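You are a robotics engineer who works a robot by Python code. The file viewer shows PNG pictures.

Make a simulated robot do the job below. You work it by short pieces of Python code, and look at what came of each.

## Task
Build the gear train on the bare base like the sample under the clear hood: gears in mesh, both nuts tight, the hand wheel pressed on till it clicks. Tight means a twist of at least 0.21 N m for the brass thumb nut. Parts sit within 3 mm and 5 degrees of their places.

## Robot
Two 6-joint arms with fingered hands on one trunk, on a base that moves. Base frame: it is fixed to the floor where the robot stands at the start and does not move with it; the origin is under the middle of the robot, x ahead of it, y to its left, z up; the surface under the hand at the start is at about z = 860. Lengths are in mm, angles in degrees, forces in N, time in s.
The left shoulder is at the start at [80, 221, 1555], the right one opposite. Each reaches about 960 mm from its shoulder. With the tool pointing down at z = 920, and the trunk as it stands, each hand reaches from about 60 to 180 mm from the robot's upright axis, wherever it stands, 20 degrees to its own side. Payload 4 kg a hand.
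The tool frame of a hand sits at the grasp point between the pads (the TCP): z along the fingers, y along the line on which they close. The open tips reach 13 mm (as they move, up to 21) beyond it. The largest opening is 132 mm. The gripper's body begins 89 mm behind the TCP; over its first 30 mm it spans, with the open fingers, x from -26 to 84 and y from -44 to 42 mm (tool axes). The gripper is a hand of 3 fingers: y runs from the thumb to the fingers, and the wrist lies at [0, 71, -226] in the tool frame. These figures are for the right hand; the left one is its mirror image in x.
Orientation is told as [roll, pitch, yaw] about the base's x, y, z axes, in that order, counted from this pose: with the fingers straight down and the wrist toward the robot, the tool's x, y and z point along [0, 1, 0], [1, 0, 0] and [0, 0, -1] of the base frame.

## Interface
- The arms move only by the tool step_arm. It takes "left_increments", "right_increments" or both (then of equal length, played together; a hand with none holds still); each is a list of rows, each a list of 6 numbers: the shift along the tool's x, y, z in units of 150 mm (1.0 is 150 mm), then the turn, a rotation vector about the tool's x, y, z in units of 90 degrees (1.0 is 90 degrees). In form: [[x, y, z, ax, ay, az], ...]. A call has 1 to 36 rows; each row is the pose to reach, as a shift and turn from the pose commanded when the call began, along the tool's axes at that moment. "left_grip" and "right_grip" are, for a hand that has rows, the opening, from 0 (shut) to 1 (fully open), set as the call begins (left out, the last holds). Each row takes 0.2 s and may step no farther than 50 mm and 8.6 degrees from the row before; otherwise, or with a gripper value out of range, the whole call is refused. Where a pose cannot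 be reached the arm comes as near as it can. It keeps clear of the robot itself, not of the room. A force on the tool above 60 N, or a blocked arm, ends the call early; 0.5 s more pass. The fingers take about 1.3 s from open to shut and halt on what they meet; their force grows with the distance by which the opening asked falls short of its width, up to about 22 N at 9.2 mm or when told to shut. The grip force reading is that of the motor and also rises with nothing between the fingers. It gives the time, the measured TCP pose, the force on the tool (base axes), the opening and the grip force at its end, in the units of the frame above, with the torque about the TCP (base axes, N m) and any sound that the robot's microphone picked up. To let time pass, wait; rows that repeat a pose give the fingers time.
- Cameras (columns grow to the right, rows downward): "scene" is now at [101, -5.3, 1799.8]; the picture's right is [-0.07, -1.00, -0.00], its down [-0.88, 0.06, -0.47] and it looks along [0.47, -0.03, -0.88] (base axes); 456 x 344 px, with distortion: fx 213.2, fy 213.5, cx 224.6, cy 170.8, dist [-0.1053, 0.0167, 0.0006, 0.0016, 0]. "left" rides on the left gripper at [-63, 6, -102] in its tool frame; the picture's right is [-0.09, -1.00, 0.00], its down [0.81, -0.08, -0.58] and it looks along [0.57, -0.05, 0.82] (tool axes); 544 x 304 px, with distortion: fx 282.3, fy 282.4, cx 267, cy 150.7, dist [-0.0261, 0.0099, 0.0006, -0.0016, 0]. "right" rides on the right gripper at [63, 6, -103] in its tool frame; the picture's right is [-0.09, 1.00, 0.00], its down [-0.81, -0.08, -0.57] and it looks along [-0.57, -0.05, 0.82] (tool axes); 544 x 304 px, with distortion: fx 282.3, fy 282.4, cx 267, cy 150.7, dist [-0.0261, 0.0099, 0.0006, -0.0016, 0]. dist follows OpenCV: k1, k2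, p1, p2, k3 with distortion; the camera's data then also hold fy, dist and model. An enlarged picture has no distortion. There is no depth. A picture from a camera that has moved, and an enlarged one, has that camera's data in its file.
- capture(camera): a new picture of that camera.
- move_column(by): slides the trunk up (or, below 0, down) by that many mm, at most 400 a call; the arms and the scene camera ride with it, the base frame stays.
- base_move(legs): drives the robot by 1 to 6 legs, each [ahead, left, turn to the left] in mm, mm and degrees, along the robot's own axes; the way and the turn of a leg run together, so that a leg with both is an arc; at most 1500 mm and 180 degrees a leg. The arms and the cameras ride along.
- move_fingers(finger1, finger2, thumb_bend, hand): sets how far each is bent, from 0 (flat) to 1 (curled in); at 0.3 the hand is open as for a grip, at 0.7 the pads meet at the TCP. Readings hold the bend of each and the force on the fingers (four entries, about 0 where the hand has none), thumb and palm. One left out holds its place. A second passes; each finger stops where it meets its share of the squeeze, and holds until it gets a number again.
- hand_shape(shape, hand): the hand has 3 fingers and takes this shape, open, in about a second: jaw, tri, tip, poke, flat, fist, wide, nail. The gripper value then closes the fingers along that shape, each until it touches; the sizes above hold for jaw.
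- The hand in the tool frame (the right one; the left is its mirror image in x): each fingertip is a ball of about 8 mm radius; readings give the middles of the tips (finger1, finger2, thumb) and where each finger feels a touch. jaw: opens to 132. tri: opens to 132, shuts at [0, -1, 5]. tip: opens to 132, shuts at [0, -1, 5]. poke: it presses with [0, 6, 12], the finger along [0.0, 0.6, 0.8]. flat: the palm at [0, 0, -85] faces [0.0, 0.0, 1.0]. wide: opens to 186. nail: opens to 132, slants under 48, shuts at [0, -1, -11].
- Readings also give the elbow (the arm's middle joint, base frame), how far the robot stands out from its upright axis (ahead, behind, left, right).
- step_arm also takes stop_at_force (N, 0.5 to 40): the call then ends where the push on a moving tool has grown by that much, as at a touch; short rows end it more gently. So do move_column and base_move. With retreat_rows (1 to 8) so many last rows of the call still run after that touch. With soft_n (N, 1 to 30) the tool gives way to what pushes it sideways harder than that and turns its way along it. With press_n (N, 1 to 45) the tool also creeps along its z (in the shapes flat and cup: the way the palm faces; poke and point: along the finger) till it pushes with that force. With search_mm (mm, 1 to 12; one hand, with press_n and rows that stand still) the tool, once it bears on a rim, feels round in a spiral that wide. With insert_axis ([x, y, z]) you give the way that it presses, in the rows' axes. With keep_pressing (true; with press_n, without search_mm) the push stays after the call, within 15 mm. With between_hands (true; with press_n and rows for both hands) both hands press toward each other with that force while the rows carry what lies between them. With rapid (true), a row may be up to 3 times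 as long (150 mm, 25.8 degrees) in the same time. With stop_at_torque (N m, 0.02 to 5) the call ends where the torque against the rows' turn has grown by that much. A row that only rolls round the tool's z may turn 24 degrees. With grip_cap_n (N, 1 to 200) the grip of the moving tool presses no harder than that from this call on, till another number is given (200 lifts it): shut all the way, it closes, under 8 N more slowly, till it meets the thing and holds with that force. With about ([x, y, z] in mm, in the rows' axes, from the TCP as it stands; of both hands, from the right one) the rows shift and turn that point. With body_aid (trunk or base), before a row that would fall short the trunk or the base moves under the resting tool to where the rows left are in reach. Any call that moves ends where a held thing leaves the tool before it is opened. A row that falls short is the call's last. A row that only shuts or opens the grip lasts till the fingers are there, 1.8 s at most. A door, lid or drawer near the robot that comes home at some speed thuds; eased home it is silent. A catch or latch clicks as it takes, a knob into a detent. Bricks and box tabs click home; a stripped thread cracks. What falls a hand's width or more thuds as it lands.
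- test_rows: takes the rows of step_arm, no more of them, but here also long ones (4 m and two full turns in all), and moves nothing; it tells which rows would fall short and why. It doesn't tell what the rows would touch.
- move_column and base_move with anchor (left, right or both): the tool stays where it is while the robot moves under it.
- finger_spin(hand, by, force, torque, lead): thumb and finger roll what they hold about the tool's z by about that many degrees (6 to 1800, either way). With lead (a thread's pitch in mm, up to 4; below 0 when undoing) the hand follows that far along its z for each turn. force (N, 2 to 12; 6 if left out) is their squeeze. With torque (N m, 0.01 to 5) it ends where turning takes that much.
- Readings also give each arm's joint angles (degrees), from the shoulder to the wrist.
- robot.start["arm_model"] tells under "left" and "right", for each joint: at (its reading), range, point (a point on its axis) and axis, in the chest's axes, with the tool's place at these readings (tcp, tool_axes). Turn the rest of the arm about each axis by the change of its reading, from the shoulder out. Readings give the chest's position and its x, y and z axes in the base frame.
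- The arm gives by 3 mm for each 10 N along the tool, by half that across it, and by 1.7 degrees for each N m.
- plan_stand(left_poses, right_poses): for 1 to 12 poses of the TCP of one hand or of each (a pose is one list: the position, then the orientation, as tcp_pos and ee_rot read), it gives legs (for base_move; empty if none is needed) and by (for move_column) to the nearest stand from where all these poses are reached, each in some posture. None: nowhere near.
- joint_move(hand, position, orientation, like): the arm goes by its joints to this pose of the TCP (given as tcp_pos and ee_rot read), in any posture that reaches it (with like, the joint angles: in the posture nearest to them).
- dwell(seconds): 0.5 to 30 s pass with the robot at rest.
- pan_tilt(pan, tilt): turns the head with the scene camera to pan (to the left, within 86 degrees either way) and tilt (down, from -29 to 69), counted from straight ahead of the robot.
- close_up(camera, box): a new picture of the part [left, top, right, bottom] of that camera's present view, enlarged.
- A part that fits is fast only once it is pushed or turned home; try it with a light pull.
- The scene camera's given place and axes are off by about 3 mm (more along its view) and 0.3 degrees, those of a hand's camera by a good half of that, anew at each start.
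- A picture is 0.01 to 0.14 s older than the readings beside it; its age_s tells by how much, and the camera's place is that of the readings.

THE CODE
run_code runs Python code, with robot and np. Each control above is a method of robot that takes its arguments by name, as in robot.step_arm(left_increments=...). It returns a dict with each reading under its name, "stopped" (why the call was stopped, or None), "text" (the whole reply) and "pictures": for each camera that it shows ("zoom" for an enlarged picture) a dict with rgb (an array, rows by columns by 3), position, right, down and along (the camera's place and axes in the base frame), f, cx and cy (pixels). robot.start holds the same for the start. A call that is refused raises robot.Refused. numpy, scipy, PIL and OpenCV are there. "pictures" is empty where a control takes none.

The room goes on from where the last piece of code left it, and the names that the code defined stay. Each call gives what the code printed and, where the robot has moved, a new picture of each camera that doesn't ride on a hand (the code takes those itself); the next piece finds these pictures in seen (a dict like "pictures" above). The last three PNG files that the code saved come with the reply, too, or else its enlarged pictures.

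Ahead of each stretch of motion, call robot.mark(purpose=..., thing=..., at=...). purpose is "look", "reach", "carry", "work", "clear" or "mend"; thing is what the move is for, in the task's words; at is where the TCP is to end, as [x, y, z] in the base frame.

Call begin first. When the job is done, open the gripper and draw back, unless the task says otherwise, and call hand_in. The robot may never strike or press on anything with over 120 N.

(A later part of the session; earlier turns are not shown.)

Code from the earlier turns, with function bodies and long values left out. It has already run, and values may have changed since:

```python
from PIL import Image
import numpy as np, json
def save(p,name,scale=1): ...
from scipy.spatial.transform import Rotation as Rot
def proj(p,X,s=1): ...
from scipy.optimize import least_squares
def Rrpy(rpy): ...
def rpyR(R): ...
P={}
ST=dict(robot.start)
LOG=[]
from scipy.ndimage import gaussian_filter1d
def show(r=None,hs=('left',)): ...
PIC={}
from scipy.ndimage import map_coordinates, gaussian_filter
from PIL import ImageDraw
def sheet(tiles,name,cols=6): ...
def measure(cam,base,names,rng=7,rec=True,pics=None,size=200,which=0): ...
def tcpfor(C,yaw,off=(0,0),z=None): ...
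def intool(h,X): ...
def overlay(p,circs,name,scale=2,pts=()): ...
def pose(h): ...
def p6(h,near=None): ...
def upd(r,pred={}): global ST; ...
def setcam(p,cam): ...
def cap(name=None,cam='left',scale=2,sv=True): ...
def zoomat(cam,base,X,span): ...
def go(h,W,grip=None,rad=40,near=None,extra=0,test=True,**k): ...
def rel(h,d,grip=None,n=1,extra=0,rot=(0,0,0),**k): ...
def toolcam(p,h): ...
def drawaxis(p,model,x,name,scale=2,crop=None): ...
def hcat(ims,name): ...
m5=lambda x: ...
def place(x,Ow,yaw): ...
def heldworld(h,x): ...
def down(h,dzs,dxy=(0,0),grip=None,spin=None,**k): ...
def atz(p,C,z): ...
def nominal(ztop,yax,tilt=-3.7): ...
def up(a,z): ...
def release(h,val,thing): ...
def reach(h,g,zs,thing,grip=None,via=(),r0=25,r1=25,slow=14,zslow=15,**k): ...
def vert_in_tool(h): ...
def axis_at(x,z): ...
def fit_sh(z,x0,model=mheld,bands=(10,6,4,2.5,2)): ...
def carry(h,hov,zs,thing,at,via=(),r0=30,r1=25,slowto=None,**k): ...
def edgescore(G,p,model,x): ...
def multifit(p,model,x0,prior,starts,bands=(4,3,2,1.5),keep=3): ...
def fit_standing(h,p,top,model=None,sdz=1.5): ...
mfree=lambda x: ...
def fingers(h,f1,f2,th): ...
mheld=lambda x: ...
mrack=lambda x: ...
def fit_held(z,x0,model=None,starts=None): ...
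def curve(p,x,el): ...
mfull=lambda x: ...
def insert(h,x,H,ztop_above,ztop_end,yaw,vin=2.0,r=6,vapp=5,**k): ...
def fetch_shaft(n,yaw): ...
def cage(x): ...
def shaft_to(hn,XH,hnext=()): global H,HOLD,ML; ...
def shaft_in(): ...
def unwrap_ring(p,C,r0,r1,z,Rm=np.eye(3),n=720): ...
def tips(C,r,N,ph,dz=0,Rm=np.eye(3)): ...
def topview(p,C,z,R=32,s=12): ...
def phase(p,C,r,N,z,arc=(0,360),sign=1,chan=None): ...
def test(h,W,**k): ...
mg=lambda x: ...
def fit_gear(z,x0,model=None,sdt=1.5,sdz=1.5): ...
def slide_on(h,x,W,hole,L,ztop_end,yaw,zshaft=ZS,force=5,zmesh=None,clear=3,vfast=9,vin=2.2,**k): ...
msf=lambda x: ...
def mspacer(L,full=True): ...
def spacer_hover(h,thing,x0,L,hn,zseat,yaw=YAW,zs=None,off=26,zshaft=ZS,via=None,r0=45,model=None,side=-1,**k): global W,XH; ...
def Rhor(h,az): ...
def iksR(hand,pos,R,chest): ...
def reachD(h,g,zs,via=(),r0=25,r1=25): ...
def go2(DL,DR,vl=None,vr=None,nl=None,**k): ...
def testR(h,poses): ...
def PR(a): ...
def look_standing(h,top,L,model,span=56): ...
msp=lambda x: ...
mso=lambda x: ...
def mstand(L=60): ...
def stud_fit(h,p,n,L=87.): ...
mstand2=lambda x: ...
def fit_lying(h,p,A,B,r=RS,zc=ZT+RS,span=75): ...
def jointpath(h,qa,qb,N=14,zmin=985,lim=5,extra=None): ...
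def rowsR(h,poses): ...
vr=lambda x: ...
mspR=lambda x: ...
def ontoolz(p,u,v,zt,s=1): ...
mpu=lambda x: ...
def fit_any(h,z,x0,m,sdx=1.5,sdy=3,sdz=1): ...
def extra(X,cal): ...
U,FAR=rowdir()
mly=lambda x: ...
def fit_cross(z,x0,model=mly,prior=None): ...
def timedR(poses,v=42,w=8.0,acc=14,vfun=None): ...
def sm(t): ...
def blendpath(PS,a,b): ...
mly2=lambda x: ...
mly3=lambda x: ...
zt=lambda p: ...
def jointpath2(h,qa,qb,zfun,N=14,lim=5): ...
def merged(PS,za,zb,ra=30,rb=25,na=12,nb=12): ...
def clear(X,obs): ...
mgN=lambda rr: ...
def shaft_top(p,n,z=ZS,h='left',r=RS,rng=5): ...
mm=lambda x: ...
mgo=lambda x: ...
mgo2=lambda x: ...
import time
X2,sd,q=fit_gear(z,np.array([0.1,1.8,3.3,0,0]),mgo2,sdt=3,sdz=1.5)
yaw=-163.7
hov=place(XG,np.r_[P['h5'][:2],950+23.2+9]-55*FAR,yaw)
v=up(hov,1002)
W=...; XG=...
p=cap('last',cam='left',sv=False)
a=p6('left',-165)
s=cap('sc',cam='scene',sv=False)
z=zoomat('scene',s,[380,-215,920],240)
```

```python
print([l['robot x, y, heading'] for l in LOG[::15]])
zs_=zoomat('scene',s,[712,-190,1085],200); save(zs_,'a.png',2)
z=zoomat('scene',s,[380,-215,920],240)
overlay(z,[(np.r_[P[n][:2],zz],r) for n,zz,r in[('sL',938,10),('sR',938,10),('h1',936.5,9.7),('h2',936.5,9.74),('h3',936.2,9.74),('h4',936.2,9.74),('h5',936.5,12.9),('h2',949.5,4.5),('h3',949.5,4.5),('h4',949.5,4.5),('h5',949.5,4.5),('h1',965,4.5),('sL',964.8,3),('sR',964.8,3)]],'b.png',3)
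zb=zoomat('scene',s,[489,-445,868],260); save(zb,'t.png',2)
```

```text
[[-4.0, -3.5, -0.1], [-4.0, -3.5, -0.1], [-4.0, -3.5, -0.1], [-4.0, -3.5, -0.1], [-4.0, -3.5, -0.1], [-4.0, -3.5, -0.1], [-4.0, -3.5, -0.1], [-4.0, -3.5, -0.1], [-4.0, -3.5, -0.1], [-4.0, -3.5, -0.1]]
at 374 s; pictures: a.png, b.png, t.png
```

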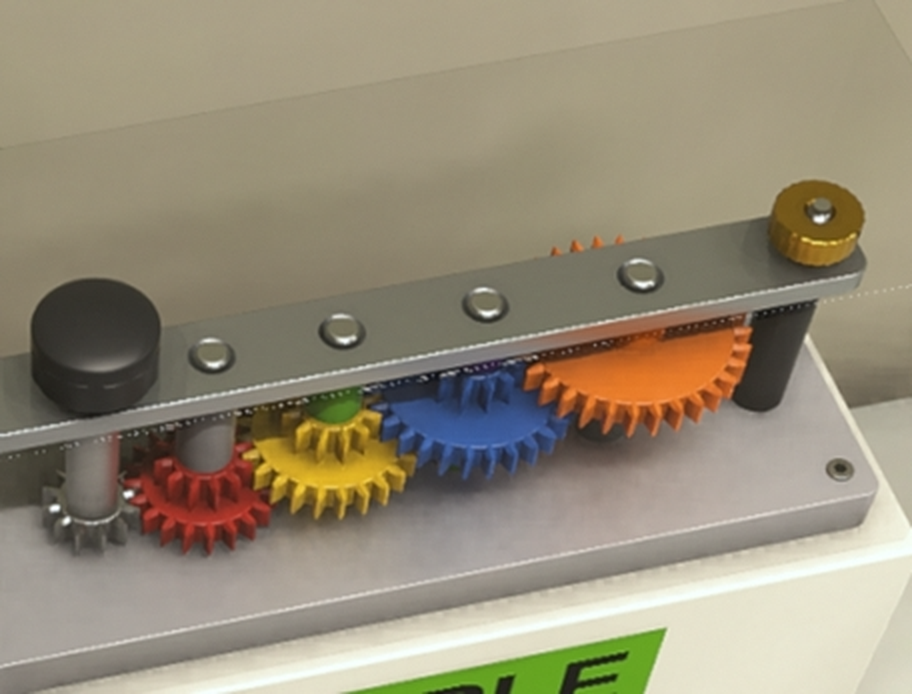

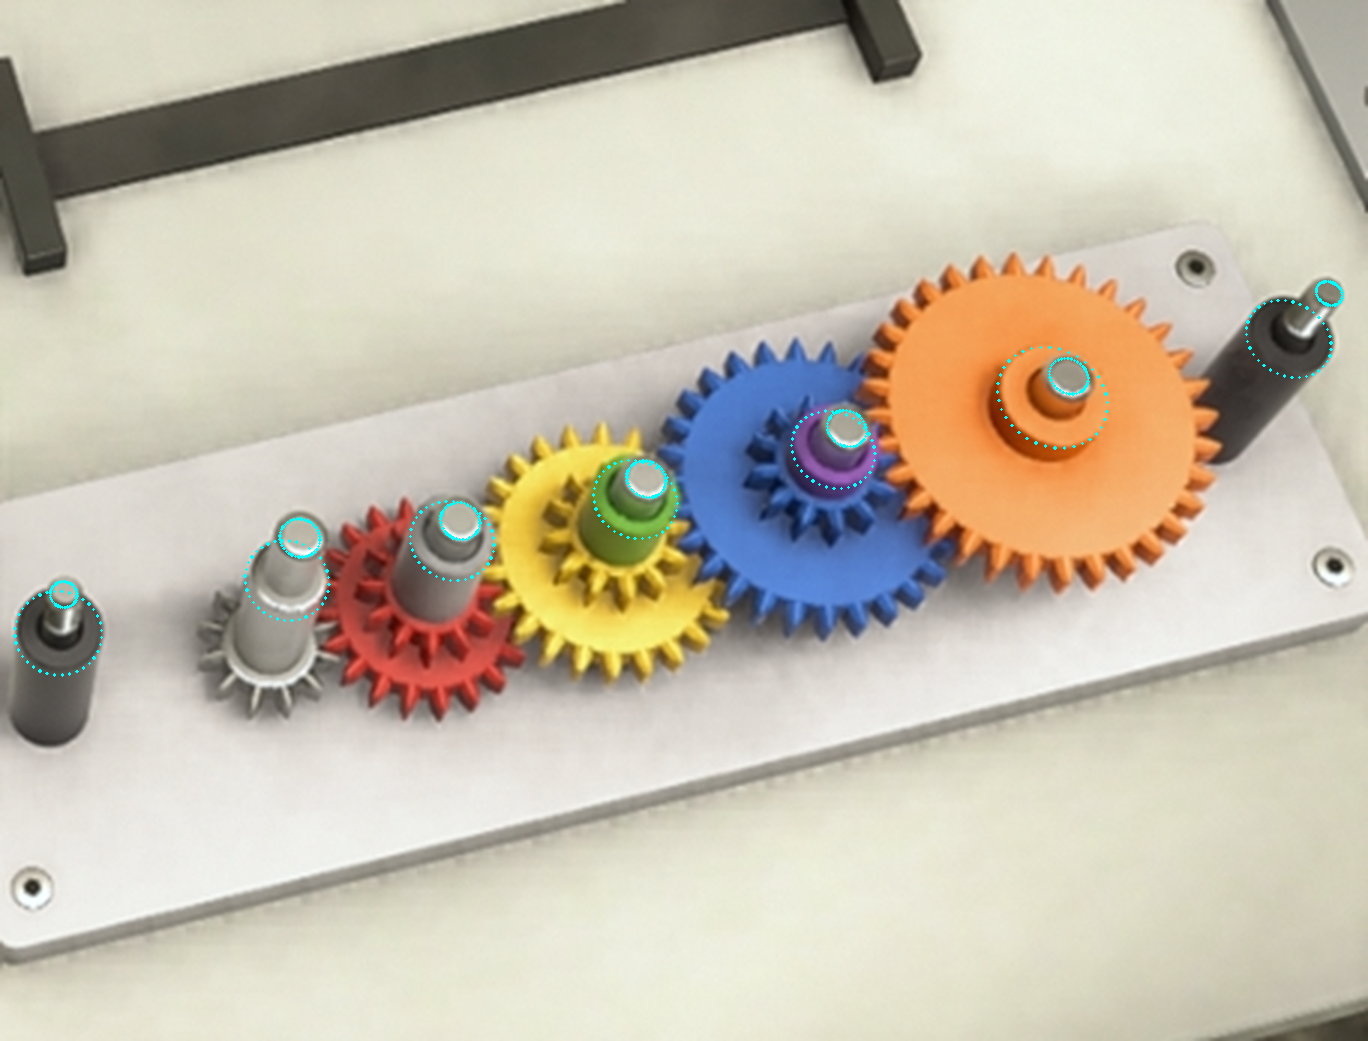

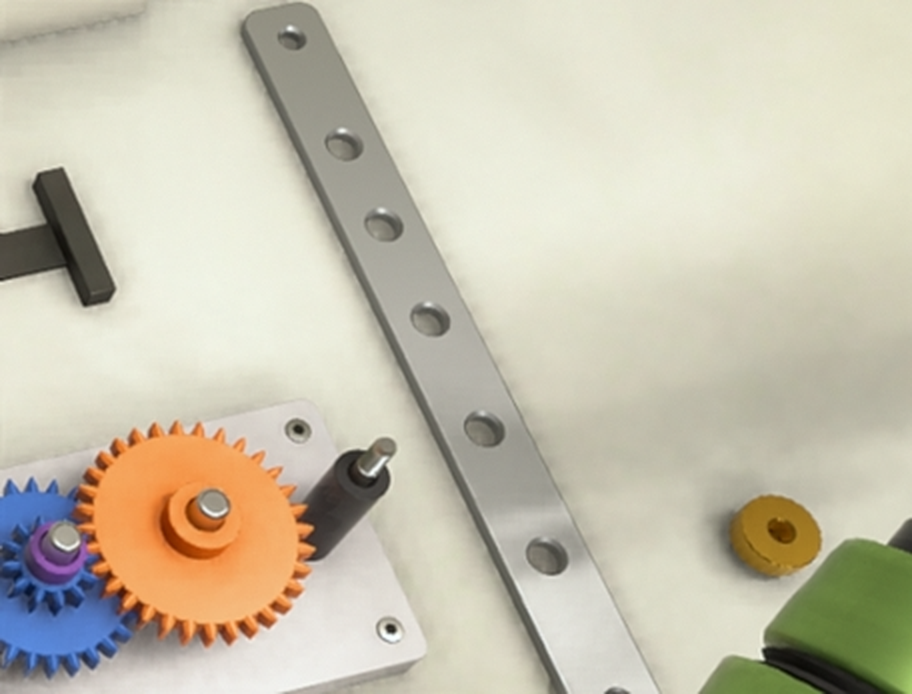

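```python
LM=['c2','c3','c4','b0','b1','b2','b3','b4','b5','b6','nutR']
M0,T0=measure('scene',s,LM,rng=4,size=130)
robot.mark(purpose='reach',thing='bridge',at=[489.,-445.,860.])
r=robot.base_move(legs=[[0,-150,0]],anchor='right'); upd(r,{'left':None,'right':None}); show(hs=('left','right')); print(ST['robot x, y, heading'],ST['chest position'],ST['chest axes'])
s=cap('sc',cam='scene',sv=False)
M1,T1=measure('scene',s,LM,rng=9,size=130)
for n in LM: print(n,(M0[n][1]-P[n]).round(1),(M1[n][1]-P[n]).round(1),round(M0[n][3],2),round(M1[n][3],2))
sheet(T0+T1,'t.png',11) if True else None
```

```text
t 378.5 stopped: None
left pos [417.9, 52.2, 996.7] rot [0.3, -0.2, -159.7] F [-0.7, 0.0, -0.4] T [-0.03, 0.02, 0.05] w 40.4 gf 0.1 ff [0.0, 0.1, 0.0, 0.1, 0.1, 0.1] tips [[-12.0, 29.2, 4.7], [12.1, 28.0, 4.8], [0.3, -29.5, 4.5]] q [-8.8, -13.2, 0.0, 130.2, -18.2, -81.2, -153.8]
right pos [417.6, -609.7, 999.1] rot [0.3, -0.2, 110.0] F [0.2, 0.1, 0.7] T [-0.03, 0.0, 0.02] w 30.9 gf 0.0 ff [0.0, 0.0, 0.0, 0.1, 0.0, 0.0] tips [[12.7, 24.3, 5.3], [-12.2, 24.0, 4.9], [-0.5, -25.8, 4.5]] q [28.9, -0.1, 0.0, 117.8, -25.1, -86.0, -144.5]
[1.0, -147.2, 0.2] [1.6, -149.9, 1474.8] [[1.0, 0.0002, -0.0014], [-0.0002, 1.0, 0.0006], [0.0014, -0.0006, 1.0]]
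c2 [ 1.9 -0.7  0. ] [ 1.8 -0.8  0. ] 0.78 0.64
c3 [ 0.6 -0.4  0. ] [ 0.4 -0.8  0. ] 0.73 0.64
c4 [1.8 1.1 0. ] [ 1.2 -0.8  0. ] 0.58 0.69
b0 [ 0.6 -0.5  0. ] [-0.8 -0.1  0. ] 0.57 0.37
b1 [ 0.5 -0.1  0. ] [ 0.3 -0.5  0. ] 0.53 0.61
b2 [ 0.7 -0.2  0. ] [ 0.2 -0.4  0. ] 0.6 0.76
b3 [ 0.8 -0.6  0. ] [ 0.5 -0.4  0. ] 0.6 0.67
b4 [ 0.4 -0.2  0. ] [ 0.4 -0.6  0. ] 0.7 0.68
b5 [ 0.5 -0.4  0. ] [ 0.5 -0.3  0. ] 0.67 0.76
b6 [ 0.4 -0.2  0. ] [ 0.1 -0.3  0. ] 0.68 0.8
nutR [ 0.8 -0.6  0. ] [ 0.7 -0.8  0. ] 0.53 0.72
at 379 s; pictures: scene, t.png
```

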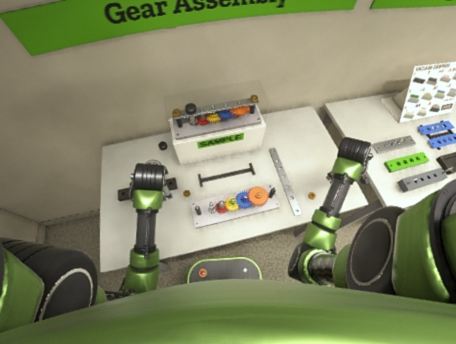

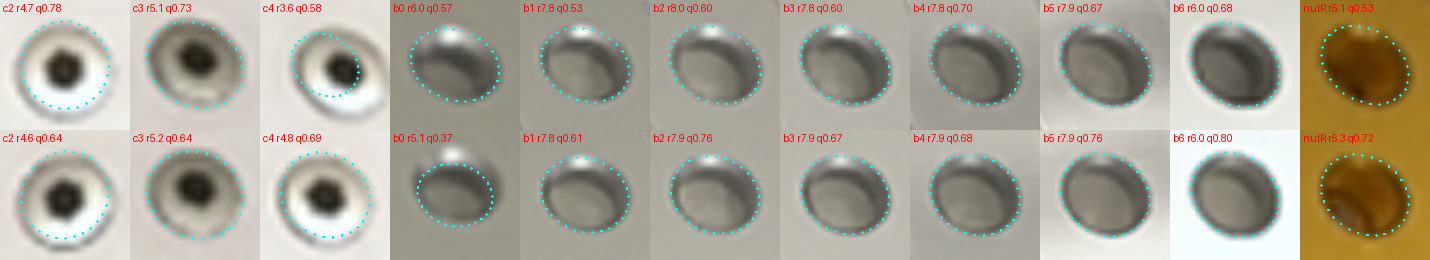

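```python
Bc=(M1['b6'][1]+M0['b0'][1])/2; e=(M1['b1'][1]-M1['b6'][1]); e/=np.linalg.norm(e); nrm=np.array([-e[1],e[0],0]); print(Bc,np.degrees(np.arctan2(e[1],e[0])))
print('holes',[(round((M1[n][1]-Bc)@e,1),round((M1[n][1]-Bc)@nrm,1)) for n in['b0','b1','b2','b3','b4','b5','b6']])
rowc=(P['sL']+P['sR'])/2; er=(P['sL']-P['sR'])/np.linalg.norm(P['sL']-P['sR']); print(rowc,np.degrees(np.arctan2(er[1],er[0])),[(round((P[n]-rowc)@er,1),round((P[n]-rowc)@[-er[1],er[0],0],1)) for n in['sL','h1','h2','h3','h4','h5','sR']])
ims=[]
for a in(0,150,-150):
    z=zoomat('scene',s,Bc+a*e,60); im=topview(z,Bc+a*e,867.8,R=34,s=7); ims.append(im)
    if a==0:
        g_=np.arange(-28,28,0.1); prof=np.mean([map_coordinates(np.asarray(z['rgb'],float).sum(2),proj(z,Bc+e*l+nrm*g_[:,None])[:,::-1].T,order=1) for l in np.arange(-25,-5,1.)],0)
        d=np.abs(np.gradient(gaussian_filter1d(prof,2))); from scipy.signal import find_peaks; pk=find_peaks(d,height=d.max()*0.12)[0]; print([(round(g_[k],1),round(d[k],1)) for k in pk])
hcat(ims,'t.png'); print(s['position'])
```

```text
[ 489.09 -445.04  867.83] 9.588882025168294
holes [(np.float64(151.1), np.float64(0.6)), (np.float64(97.2), np.float64(-0.0)), (np.float64(57.1), np.float64(0.1)), (np.float64(12.4), np.float64(0.1)), (np.float64(-37.6), np.float64(-0.0)), (np.float64(-92.5), np.float64(0.2)), (np.float64(-152.4), np.float64(-0.0))]
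[ 380.72 -214.69  877.71] 100.04724697711693 [(np.float64(152.5), np.float64(0.0)), (np.float64(97.5), np.float64(0.0)), (np.float64(57.3), np.float64(-0.1)), (np.float64(12.3), np.float64(0.5)), (np.float64(-37.2), np.float64(-0.1)), (np.float64(-92.5), np.float64(0.0)), (np.float64(-152.5), np.float64(-0.0))]
[(np.float64(-17.3), np.float64(6.2)), (np.float64(-16.0), np.float64(7.9)), (np.float64(16.7), np.float64(14.1)), (np.float64(19.6), np.float64(13.6)), (np.float64(23.2), np.float64(2.9))]
[  96.71 -153.96 1720.31]
at 379 s; pictures: t.png
```

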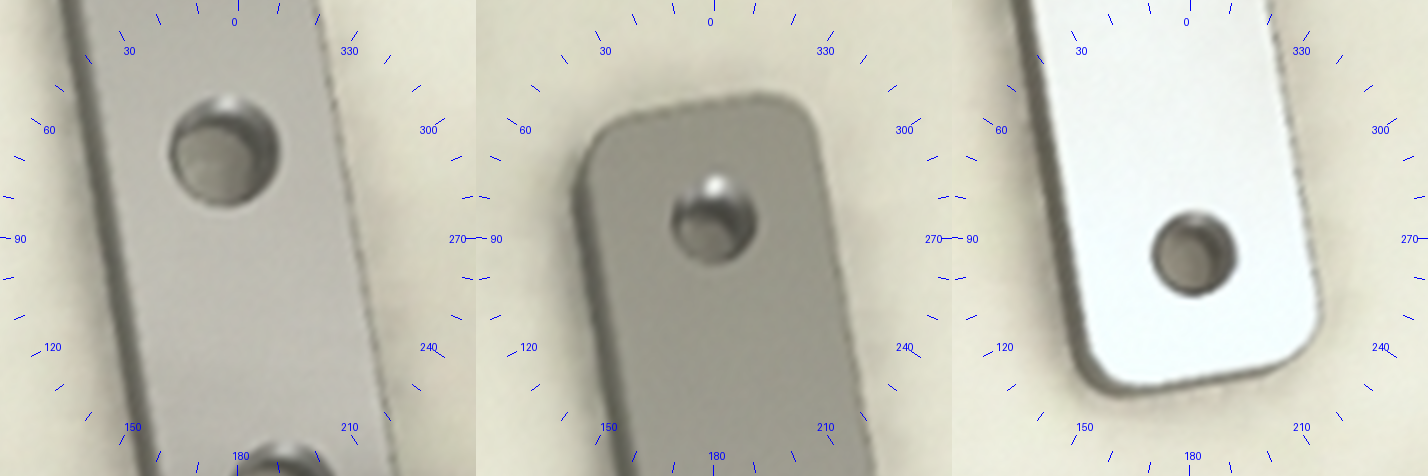

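```python
Bc=np.array([488.85,-444.9,867.8]); yb=99.6
upd(robot.hand_shape(shape='nail',hand='right'))
g=tcpfor(Bc,yb,(0,-0.2),863.5)
robot.mark(purpose='reach',thing='bridge',at=[float(v) for v in g[:3]])
go('right',[up(g,935),g],grip=0.333,rad=[(70,40)],v=30,acc=9,vfun=lambda x:10 if x[2]<880 else 30,extra=1); show(hs=('right',))
p=cap('last',cam='right',sv=False); save(p,'a.png',2)
M,T=measure('right',p,['b1','b2','b3','b4'],rng=4,size=200); hcat(T,'t.png')
for n in M: print(n,intool('right',M[n][1]).round(2),round(M[n][2],2),M[n][3])
```

```text
t 382.5 stopped: None
right pos [488.7, -444.9, 862.3] rot [-0.1, 0.2, 99.8] F [-0.3, -0.8, -0.8] T [-0.01, 0.0, -0.01] w 42.8 gf 0.1 ff [0.0, 0.0, 0.1, 0.0, 0.0, 0.0] tips [[12.2, 30.3, -9.9], [-11.8, 29.1, -9.8], [-0.3, -30.9, -11.6]] q [0.6, 2.0, 0.0, 92.3, -39.5, -86.5, -100.5]
{"right joints allow a turn about the tool's z of": [50.0, -60.0]}
b1 [-94.17   0.16  -5.47] 7.8 0.9444444444444444
b2 [-54.96   0.21  -5.53] 7.8 0.9222222222222223
b3 [-11.09   0.2   -5.59] 7.56 0.7777777777777778
b4 [38.27  0.31 -5.66] 7.81 1.0
at 382 s; pictures: scene, a.png, t.png
```

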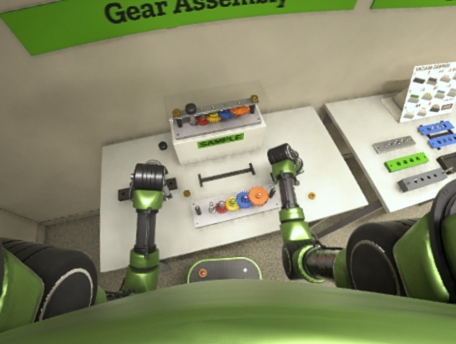

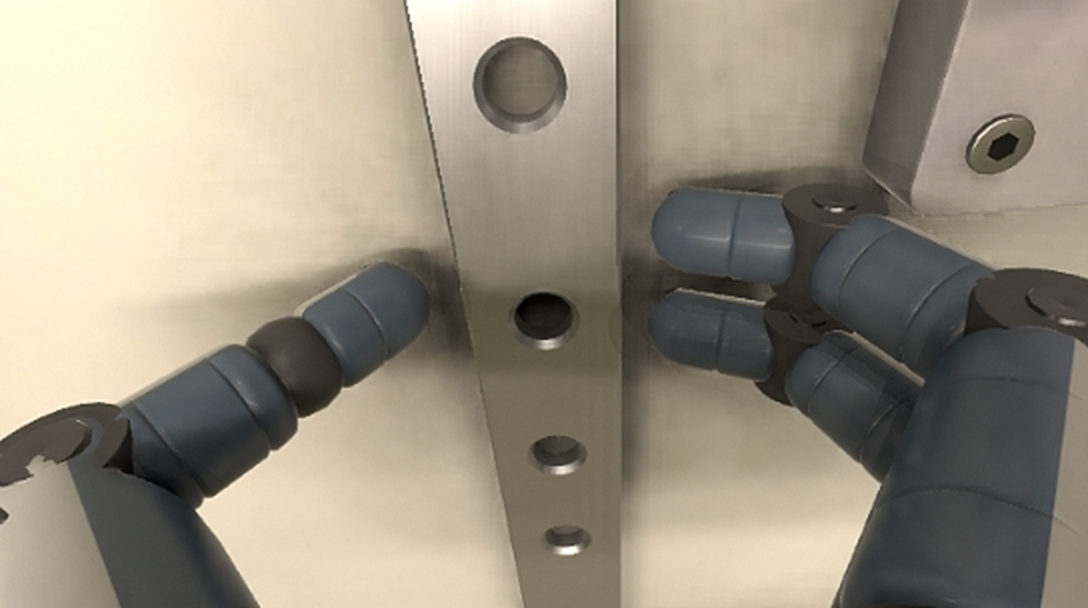

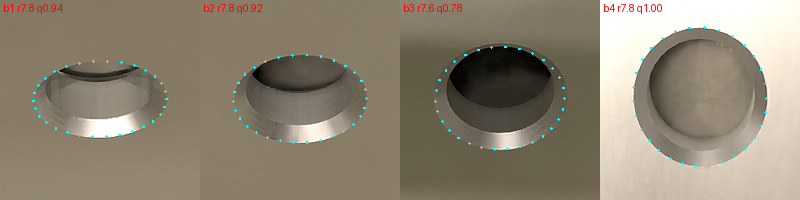

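```python
robot.mark(purpose='reach',thing='bridge',at=[488.7,-444.9,858.5])
rel('right',[0.3,0.2,2.5],n=2,extra=4,press_n=3); show(hs=('right',))
rel('right',[0,0,0],grip=0,grip_cap_n=12,press_n=3,extra=3); show(hs=('right',))
p=cap('last',cam='right',sv=False); save(p,'a.png',2)
```

```text
t 383.8 stopped: None
right pos [489.7, -444.0, 859.8] rot [-0.2, 0.4, 99.8] F [0.0, 0.2, 2.5] T [-0.07, 0.0, -0.02] w 43.4 gf 0.2 ff [0.0, 0.1, 0.1, 0.1, 2.5, 0.0] tips [[12.2, 30.3, -9.9], [-11.8, 29.1, -9.8], [-0.2, -30.6, -11.9]] q [0.5, 2.0, 0.0, 91.4, -39.7, -85.8, -99.8]
{'left_mean force': [-0.24, -0.15, 0.17], 'right_mean force': [-0.03, -0.37, 2.39], 'right_touch': [None, None, [1.5, -31.6, -0.8]], "right joints allow a turn about the tool's z of": [50.0, -60.0]}
t 385.6 stopped: None
right pos [488.7, -444.9, 858.0] rot [-0.2, 0.2, 99.7] F [-0.1, -0.5, 4.0] T [-0.01, 0.03, -0.01] w 29.8 gf 12.1 ff [5.4, 4.8, 0.0, 0.0, 10.9, 0.0] tips [[11.9, 22.2, -10.6], [-11.4, 21.5, -10.9], [-0.5, -22.7, -12.7]] q [0.6, 2.0, 0.0, 91.3, -39.5, -85.7, -99.8]
{'left_mean force': [-0.3, 0.21, 0.02], 'right_mean force': [0.4, -0.04, 1.73], 'right_touch': [[11.5, 16.9, -11.3], [-11.7, 16.4, -10.7], [-1.1, -17.3, -9.6]], "right joints allow a turn about the tool's z of": [50.0, -60.0]}
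at 386 s; pictures: scene, a.png
```

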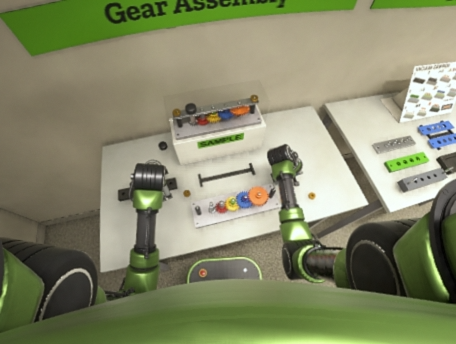

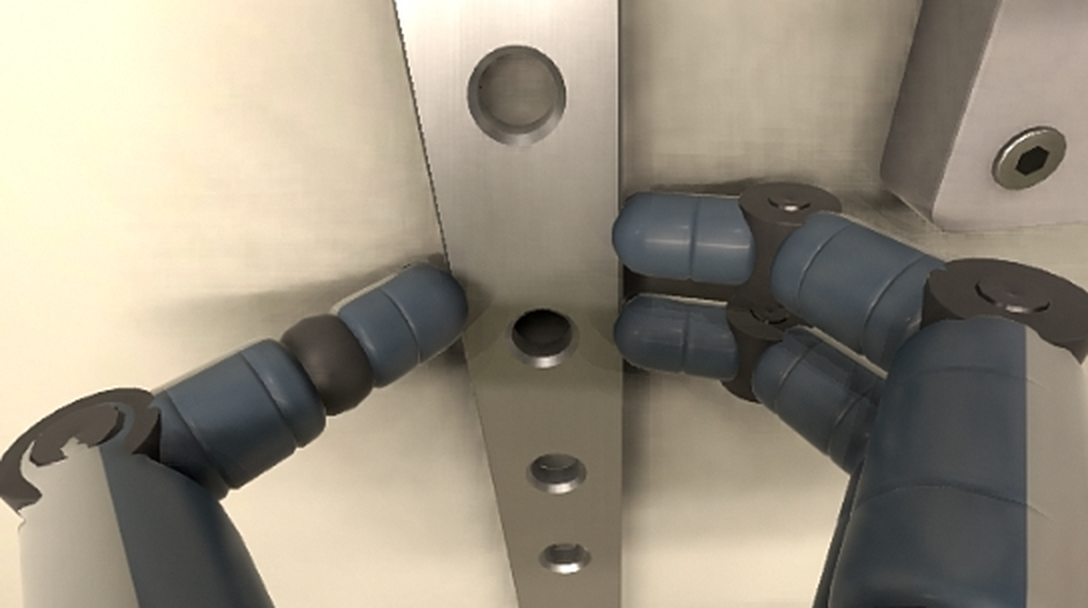

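```python
robot.mark(purpose='carry',thing='bridge',at=[380.7,-214.7,936.])
down('right',[-2,-5,-9,-9,-9]); show(hs=('right',))
p=cap('last',cam='right',sv=False); save(p,'a.png',2)
BH=np.array([-152.5,-97.5,-57.5,-12.5,37.5,92.5,152.5]); BR=np.array([6.0,7.8,7.8,7.8,7.8,7.8,6.0])
def bpose(x): return np.array(x[:3]),Rot.from_euler('xyz',x[3:6],degrees=True).as_matrix()
def bcurves(x,ks,edges):
    O,Rb=bpose(x); out=[]; th=np.radians(np.arange(0,360,6.)); c=np.stack([np.cos(th),np.sin(th),0*th],1); tn=np.stack([-np.sin(th),np.cos(th),0*th],1)
    for k in ks: out.append((O+(np.array([BH[k],0,0])+c*(BR[k]+x[7]))@Rb.T,tn@Rb.T))
    for (a,b,sg) in edges:
        l=np.arange(a,b,1.5); out.append((O+np.stack([l,np.full(len(l),sg*x[6]),0*l],1)@Rb.T,np.tile(Rb[:,0],(len(l),1))))
    return out
def edgefit(views,x0,prior,bands=(8,5,3,2),sig=0.8):
    """views: list of (picture, fun(x)->list of (points,tangents)); fits x to the edges"""
    x=np.array(x0,float); imgs=[gaussian_filter(np.asarray(p['rgb'],float),(sig,sig,0)) for p,f in views]
    def allc(i,x):
        p,f=views[i]; c=f(x); X=np.vstack([a for a,b in c]); T=np.vstack([b for a,b in c]); uv=proj(p,X); t=proj(p,X+0.1*T)-uv; t/=np.linalg.norm(t,axis=1)[:,None]
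        return uv,np.stack([-t[:,1],t[:,0]],1)
    for b in bands:
        D=[]
        for i,img in enumerate(imgs):
            uv,nr=allc(i,x); o=np.linspace(-b,b,33); S=uv[:,None]+nr[:,None]*o[None,:,None]
            v=np.stack([map_coordinates(img[...,c],[S[...,1],S[...,0]],order=1,mode='nearest') for c in range(3)],-1)
            m=np.linalg.norm(np.gradient(np.sqrt(v+5),axis=1),axis=2)*np.exp(-0.5*(o/b/1.2)**2); j=np.clip(m.argmax(1),1,31); k=np.arange(len(uv))
            a_,b_,c_=m[k,j-1],m[k,j],m[k,j+1]; E=uv+nr*(o[j]+(o[1]-o[0])*np.clip(0.5*(a_-c_)/np.minimum(a_-2*b_+c_,-1e-9),-1,1))[:,None]
            ins=(uv[:,0]>3)&(uv[:,1]>3)&(uv[:,0]<img.shape[1]-4)&(uv[:,1]<img.shape[0]-4)
            D.append((E,nr,ins*np.sqrt(np.clip(b_/max(np.percentile(b_,50),1e-6),0.03,1)),ins))
        def f(y):
            e=np.concatenate([w*((allc(i,y)[0]-E)*nr).sum(1)/0.6 for i,(E,nr,w,ins) in enumerate(D)]); return np.r_[np.sign(e)*np.sqrt(np.log1p(e*e))*0.5,prior(y)]
        s_=least_squares(f,x); x=s_.x
    q=[round(float(np.mean(np.abs(((allc(i,x)[0]-E)*nr).sum(1))[ins]<0.8)),2) for i,(E,nr,w,ins) in enumerate(D)]
    return x,np.sqrt(np.diag(np.linalg.pinv(s_.jac.T@s_.jac))),q
def drawc(p,cur,scale=1,crop=None):
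    im=Image.fromarray(np.asarray(p['rgb'],np.uint8)); im=im.resize((im.width*scale,im.height*scale),Image.LANCZOS); dr=ImageDraw.Draw(im); A=[]
    for X,T in cur:
        for u,v in (proj(p,X)+.5)*scale-.5: dr.ellipse([u-.8,v-.8,u+.8,v+.8],fill=(0,255,255)); A.append((u,v))
    if crop:
        A=np.array(A); im=im.crop((max(0,A[:,0].min()-crop),max(0,A[:,1].min()-crop),min(im.width,A[:,0].max()+crop),min(im.height,A[:,1].max()+crop)))
    return im
def fit_bridge(p,x0,ks=(1,2,3,4),bands=(10,6,3,2)):
    t,R=pose('right'); O,Rb=bpose(x0); V=[]
    for k in ks:
        z=toolcam(zoomat('right',p,t+R@(O+Rb@[BH[k],0,0]),44),'right'); V.append((z,(lambda x,k=k:bcurves(x,[k],[]))))
    x,sd,q=edgefit(V,x0,lambda x:[(x[6]-16.8)/.1,x[7]/.05,(x[3]-x0[3])/3],bands)
    return x,sd,q,[drawc(z,f(x),1,25) for z,f in V]
XB,sd,q,ims=fit_bridge(p,np.array([0.3,0,-9,0,0,0,16.8,0]),bands=(16,10,6,3,2)); print(XB,sd,q); hcat(ims,'t.png')
```

```text
t 386.8 stopped: None
right pos [488.6, -444.3, 865.5] rot [-0.1, 0.1, 99.7] F [0.1, -0.3, -2.0] T [-0.02, 0.03, 0.06] w 25.0 gf 12.0 ff [4.2, 3.9, 0.1, 0.0, 8.9, 0.1] tips [[11.4, 19.6, -11.2], [-12.2, 20.2, -11.0], [0.3, -20.9, -12.2]] q [0.7, 1.9, 0.0, 92.6, -39.4, -86.7, -100.7]
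{'left_mean force': [0.17, 0.16, -0.31], 'right_mean force': [-0.16, -0.12, -1.76], 'right_touch': [[13.0, 14.6, -7.1], [-11.2, 13.9, -7.0], [-0.3, -19.8, -2.0]], "right joints allow a turn about the tool's z of": [50.0, -60.0]}
[ 0.24 -0.78 -6.79  2.63 -0.18  0.23 16.8  -0.01] [0.11 0.04 0.2  0.58 0.1  0.04 0.1  0.03] [0.47, 0.6, 0.42, 0.5]
at 387 s; pictures: scene, a.png, t.png
```

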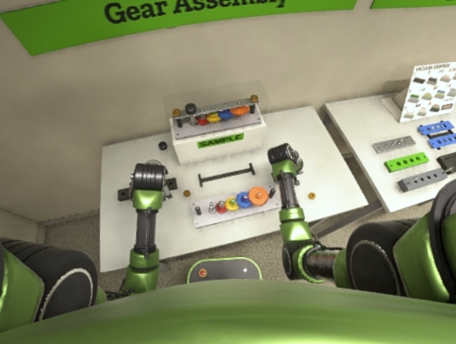

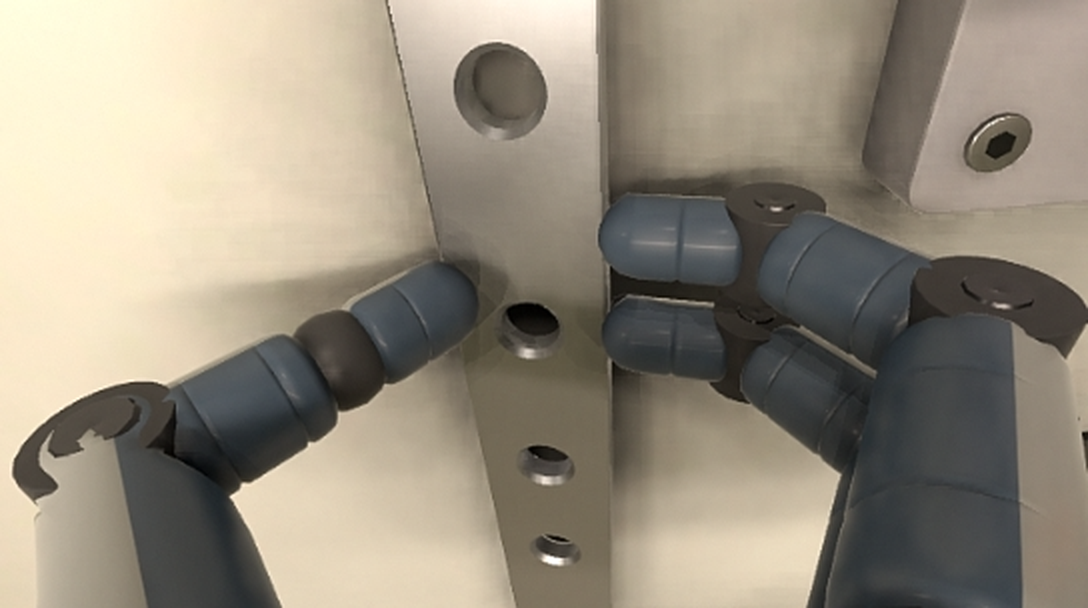

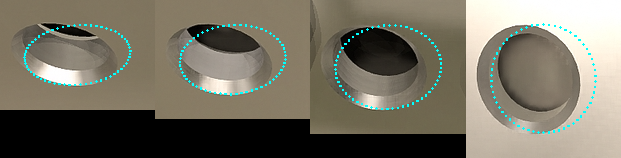

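```python
best=None
for roll in(-25,-15,-8):
    for y0 in(-4,-2.5):
        o=fit_bridge(p,np.array([0.3,y0,-6,roll,0,0,16.8,0]),bands=(16,10,6,3,2)); print(o[0],o[2])
        if best is None or sum(o[2])>sum(best[2]): best=o
XB,sd,q,ims=best; print(XB,sd,q); hcat(ims,'t.png')
s=cap('sc',cam='scene',sv=False); save(zoomat('scene',s,[370,-465,872],70),'a.png',2)
t,R=pose('right'); save(zoomat('right',p,t+R@[0,0,-6],56),'b.png',2)
```

```text
[  0.42  -3.12  -6.86 -11.46  -0.07   0.09  16.8    0.1 ] [0.93, 0.92, 0.77, 1.0]
[  0.83  -2.43  -7.76 -19.93   0.25  -0.34  16.8   -0.03] [0.53, 0.47, 0.3, 0.67]
[  0.42  -3.12  -6.86 -11.2   -0.07   0.09  16.8    0.1 ] [0.95, 0.92, 0.77, 1.0]
[  0.44  -3.12  -6.86 -11.1   -0.06   0.09  16.8    0.1 ] [0.98, 0.93, 0.78, 1.0]
[  0.42  -3.12  -6.85 -11.05  -0.07   0.09  16.8    0.09] [0.93, 0.9, 0.77, 1.0]
[  0.43  -3.12  -6.86 -10.86  -0.06   0.09  16.8    0.1 ] [0.98, 0.93, 0.77, 1.0]
[  0.44  -3.12  -6.86 -11.1   -0.06   0.09  16.8    0.1 ] [0.07 0.03 0.13 0.35 0.06 0.03 0.1  0.02] [0.98, 0.93, 0.78, 1.0]
at 387 s; pictures: t.png, a.png, b.png
```

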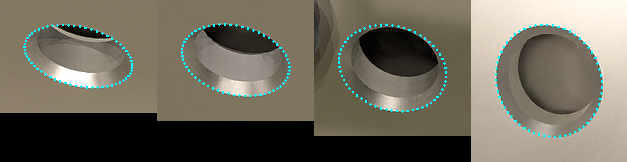

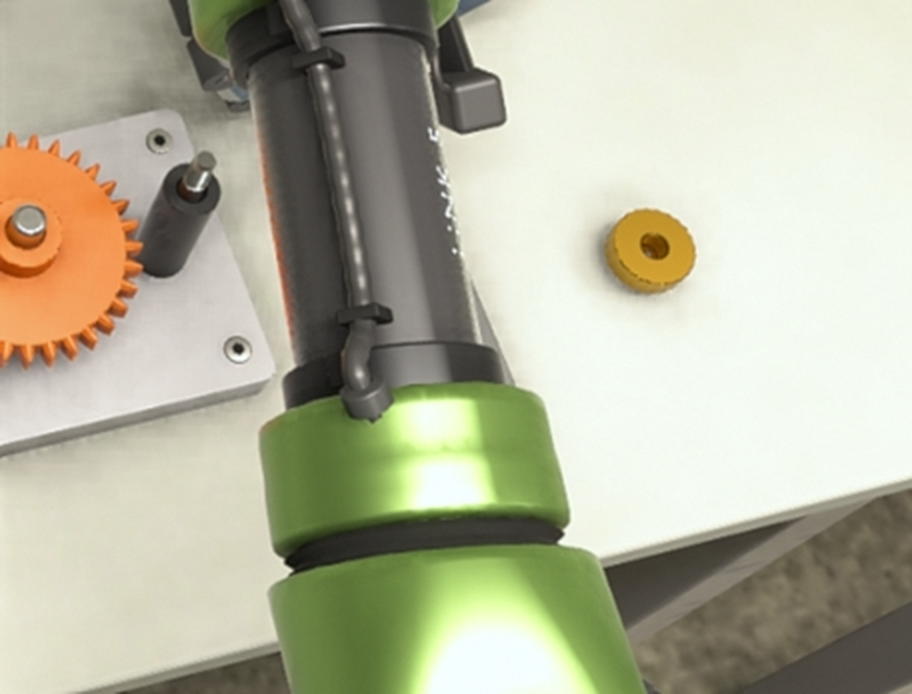

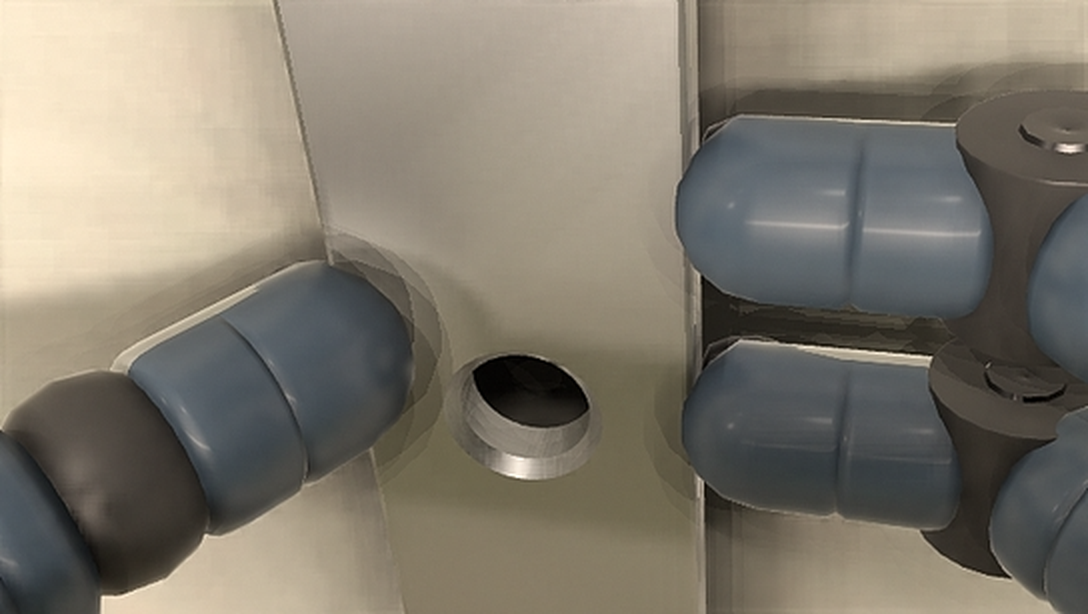

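```python
def bplace(x,Ow,yaw):
    O,Rb=bpose(x); R=Rrpy([0,0,yaw])@Rb.T; a=np.r_[np.array(Ow,float)-R@O,rpyR(R)]; a[5]+=360*np.round((yaw-a[5])/360); return a
def bworld(x):
    t,R=pose('right'); O,Rb=bpose(x); return t+R@O,R@Rb
Ow,Rw=bworld(XB); print(Ow,rpyR(Rw))
a=bplace(XB,Ow+[0,0,16],99.7); print(a)
go('right',[a],v=6,w=2.5,acc=3,extra=2); show(hs=('right',))
p=cap('last',cam='right',sv=False); save(p,'a.png',2)
XB2,sd,q,ims=fit_bridge(p,XB,bands=(16,10,6,3,2)); print(XB,XB2,q); hcat(ims,'t.png')
```

```text
[ 488.96 -447.74  872.5 ] [ -0.18 -10.94  99.63]
[ 489.09 -445.95  881.16    0.08   11.1    99.8 ]
t 388.7 stopped: None
right pos [489.6, -445.6, 881.3] rot [0.3, 10.8, 99.7] F [0.4, -0.5, -2.4] T [-0.02, 0.02, 0.01] w 25.5 gf 12.3 ff [5.0, 5.0, 0.0, 0.0, 10.2, 0.0] tips [[11.4, 19.6, -11.2], [-12.2, 20.2, -11.0], [-0.1, -21.0, -13.2]] q [-5.0, 1.3, 0.0, 93.2, -50.6, -89.3, -96.6]
{'left_mean force': [-0.32, 0.34, 0.41], 'right_mean force': [0.0, -0.29, -2.89], 'right_touch': [[11.5, 13.8, -6.3], [-11.7, 13.7, -7.9], [-0.2, -19.1, -2.9]], "right joints allow a turn about the tool's z of": [40.0, -70.0]}
[  0.44  -3.12  -6.86 -11.1   -0.06   0.09  16.8    0.1 ] [ 0.36 -2.65 -6.9  -9.61 -0.13  0.09 16.8   0.11] [0.93, 0.92, 0.83, 1.0]
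at 389 s; pictures: scene, a.png, t.png
```

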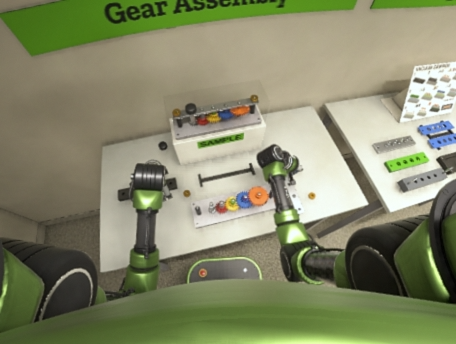

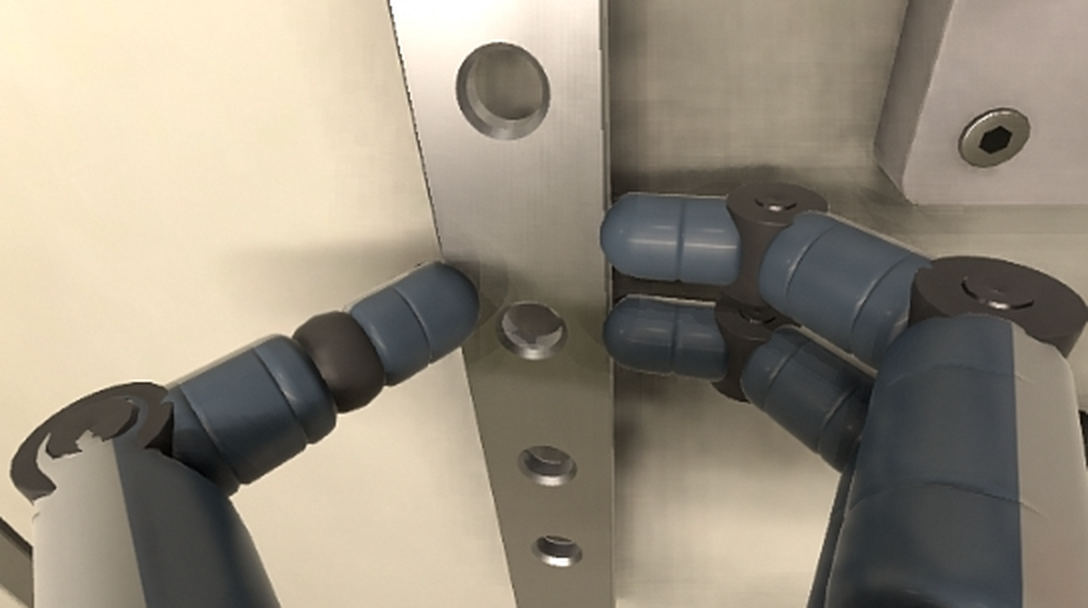

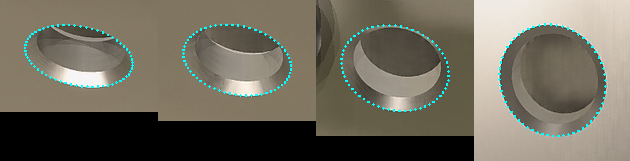

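```python
for i in range(3):
    time.sleep(1.0); r=robot.capture(camera='right'); p=setcam(r['pictures']['right'],'right')
    o=fit_bridge(p,XB2,bands=(6,3,2)); print(r.get('time_s'),o[0],o[2])
ch=ST['chest position']
for zz in(946,985):
    a=bplace(XB2,np.r_[rowc[:2],zz],190.05); print(a,iksR('right',a[:3],Rrpy(a[3:]),ch))
```

```text
None [ 0.36 -2.65 -6.89 -9.63 -0.15  0.08 16.8   0.12] [0.95, 0.97, 0.83, 1.0]
None [ 0.36 -2.65 -6.89 -9.63 -0.15  0.08 16.8   0.12] [0.95, 0.97, 0.83, 1.0]
None [ 0.36 -2.65 -6.88 -9.6  -0.15  0.08 16.8   0.12] [0.97, 0.95, 0.82, 1.0]
[ 379.22 -214.62  938.75    0.15    9.61  190.14] [[-35, -22, 124, -22, -58, -151], [-35, -22, 124, 158, 58, 29]]
[ 379.22 -214.62  977.75    0.15    9.61  190.14] [[-35, -21, 130, -21, -64, -154], [-35, -21, 130, 159, 64, 26]]
at 389 s; pictures: 822_zoom.png, 823_zoom.png, 824_zoom.png
```

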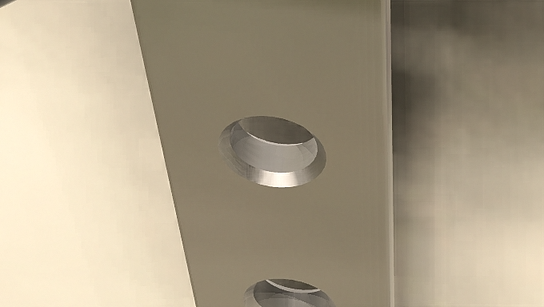

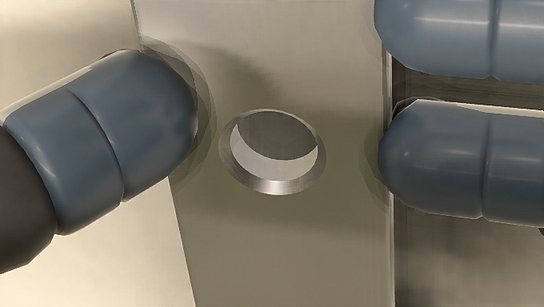

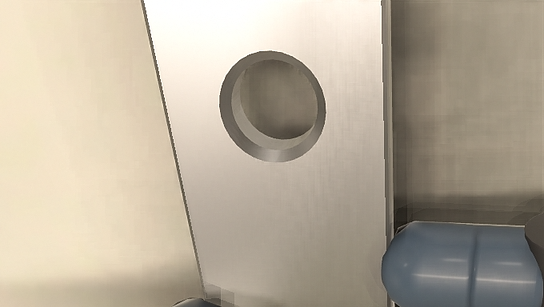

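```python
upd(robot.dwell(seconds=2.5)); show(hs=('right',))
p=cap('last',cam='right',sv=False); o=fit_bridge(p,XB2,bands=(10,6,3,2)); print(XB2,o[0],o[2]); hcat(o[3],'t.png')
```

```text
t 391.2 stopped: None
right pos [489.6, -445.4, 881.4] rot [0.1, 10.6, 99.8] F [0.2, -0.5, -2.3] T [-0.02, 0.04, 0.02] w 25.1 gf 12.1 ff [5.2, 5.0, 0.1, 0.0, 10.3, 0.1] tips [[12.2, 20.7, -10.7], [-12.4, 20.9, -10.2], [-0.1, -20.0, -14.0]] q [-5.0, 1.3, 0.0, 93.2, -50.5, -89.3, -96.6]
{'left_mean force': [-0.13, 0.25, 0.05], 'right_mean force': [-0.11, -0.14, -2.24], 'right_touch': [[12.6, 14.8, -9.0], [-10.8, 15.1, -9.6], [-1.1, -18.2, -3.3]]}
[ 0.36 -2.65 -6.9  -9.61 -0.13  0.09 16.8   0.11] [ 0.32 -1.62 -6.63 -6.97 -0.24  0.13 16.8   0.12] [0.93, 0.98, 0.87, 1.0]
at 391 s; pictures: scene, t.png
```

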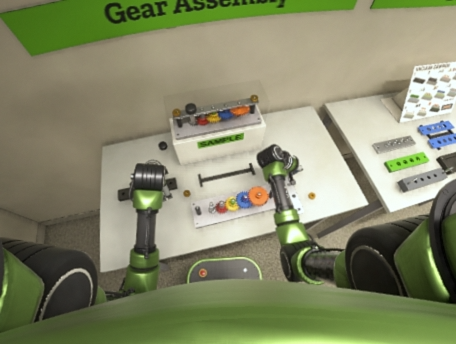

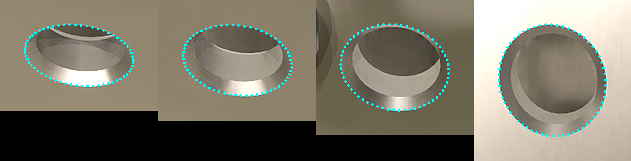

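```python
for l in LOG[-5:]: print(l['time_s'],l['right_bend'],l['right_grip_width'],l['right_fingertips'],l['right_finger forces'])
save(p,'a.png',2)
s=cap('sc',cam='scene',sv=False); z=zoomat('scene',s,[550,-200,870],200); PIC['zrest']=z; save(z,'b.png',3)
```

```text
383.8 [0.61, 0.61, 0.48] 43.4 [[12.2, 30.3, -9.9], [-11.8, 29.1, -9.8], [-0.2, -30.6, -11.9]] [0.0, 0.1, 0.1, 0.1, 2.5, 0.0]
385.6 [0.66, 0.66, 0.48] 29.8 [[11.9, 22.2, -10.6], [-11.4, 21.5, -10.9], [-0.5, -22.7, -12.7]] [5.4, 4.8, 0.0, 0.0, 10.9, 0.0]
386.8 [0.68, 0.69, 0.48] 25.0 [[11.4, 19.6, -11.2], [-12.2, 20.2, -11.0], [0.3, -20.9, -12.2]] [4.2, 3.9, 0.1, 0.0, 8.9, 0.1]
388.7 [0.68, 0.68, 0.48] 25.5 [[11.4, 19.6, -11.2], [-12.2, 20.2, -11.0], [-0.1, -21.0, -13.2]] [5.0, 5.0, 0.0, 0.0, 10.2, 0.0]
391.2 [0.67, 0.67, 0.48] 25.1 [[12.2, 20.7, -10.7], [-12.4, 20.9, -10.2], [-0.1, -20.0, -14.0]] [5.2, 5.0, 0.1, 0.0, 10.3, 0.1]
at 391 s; pictures: a.png, b.png
```

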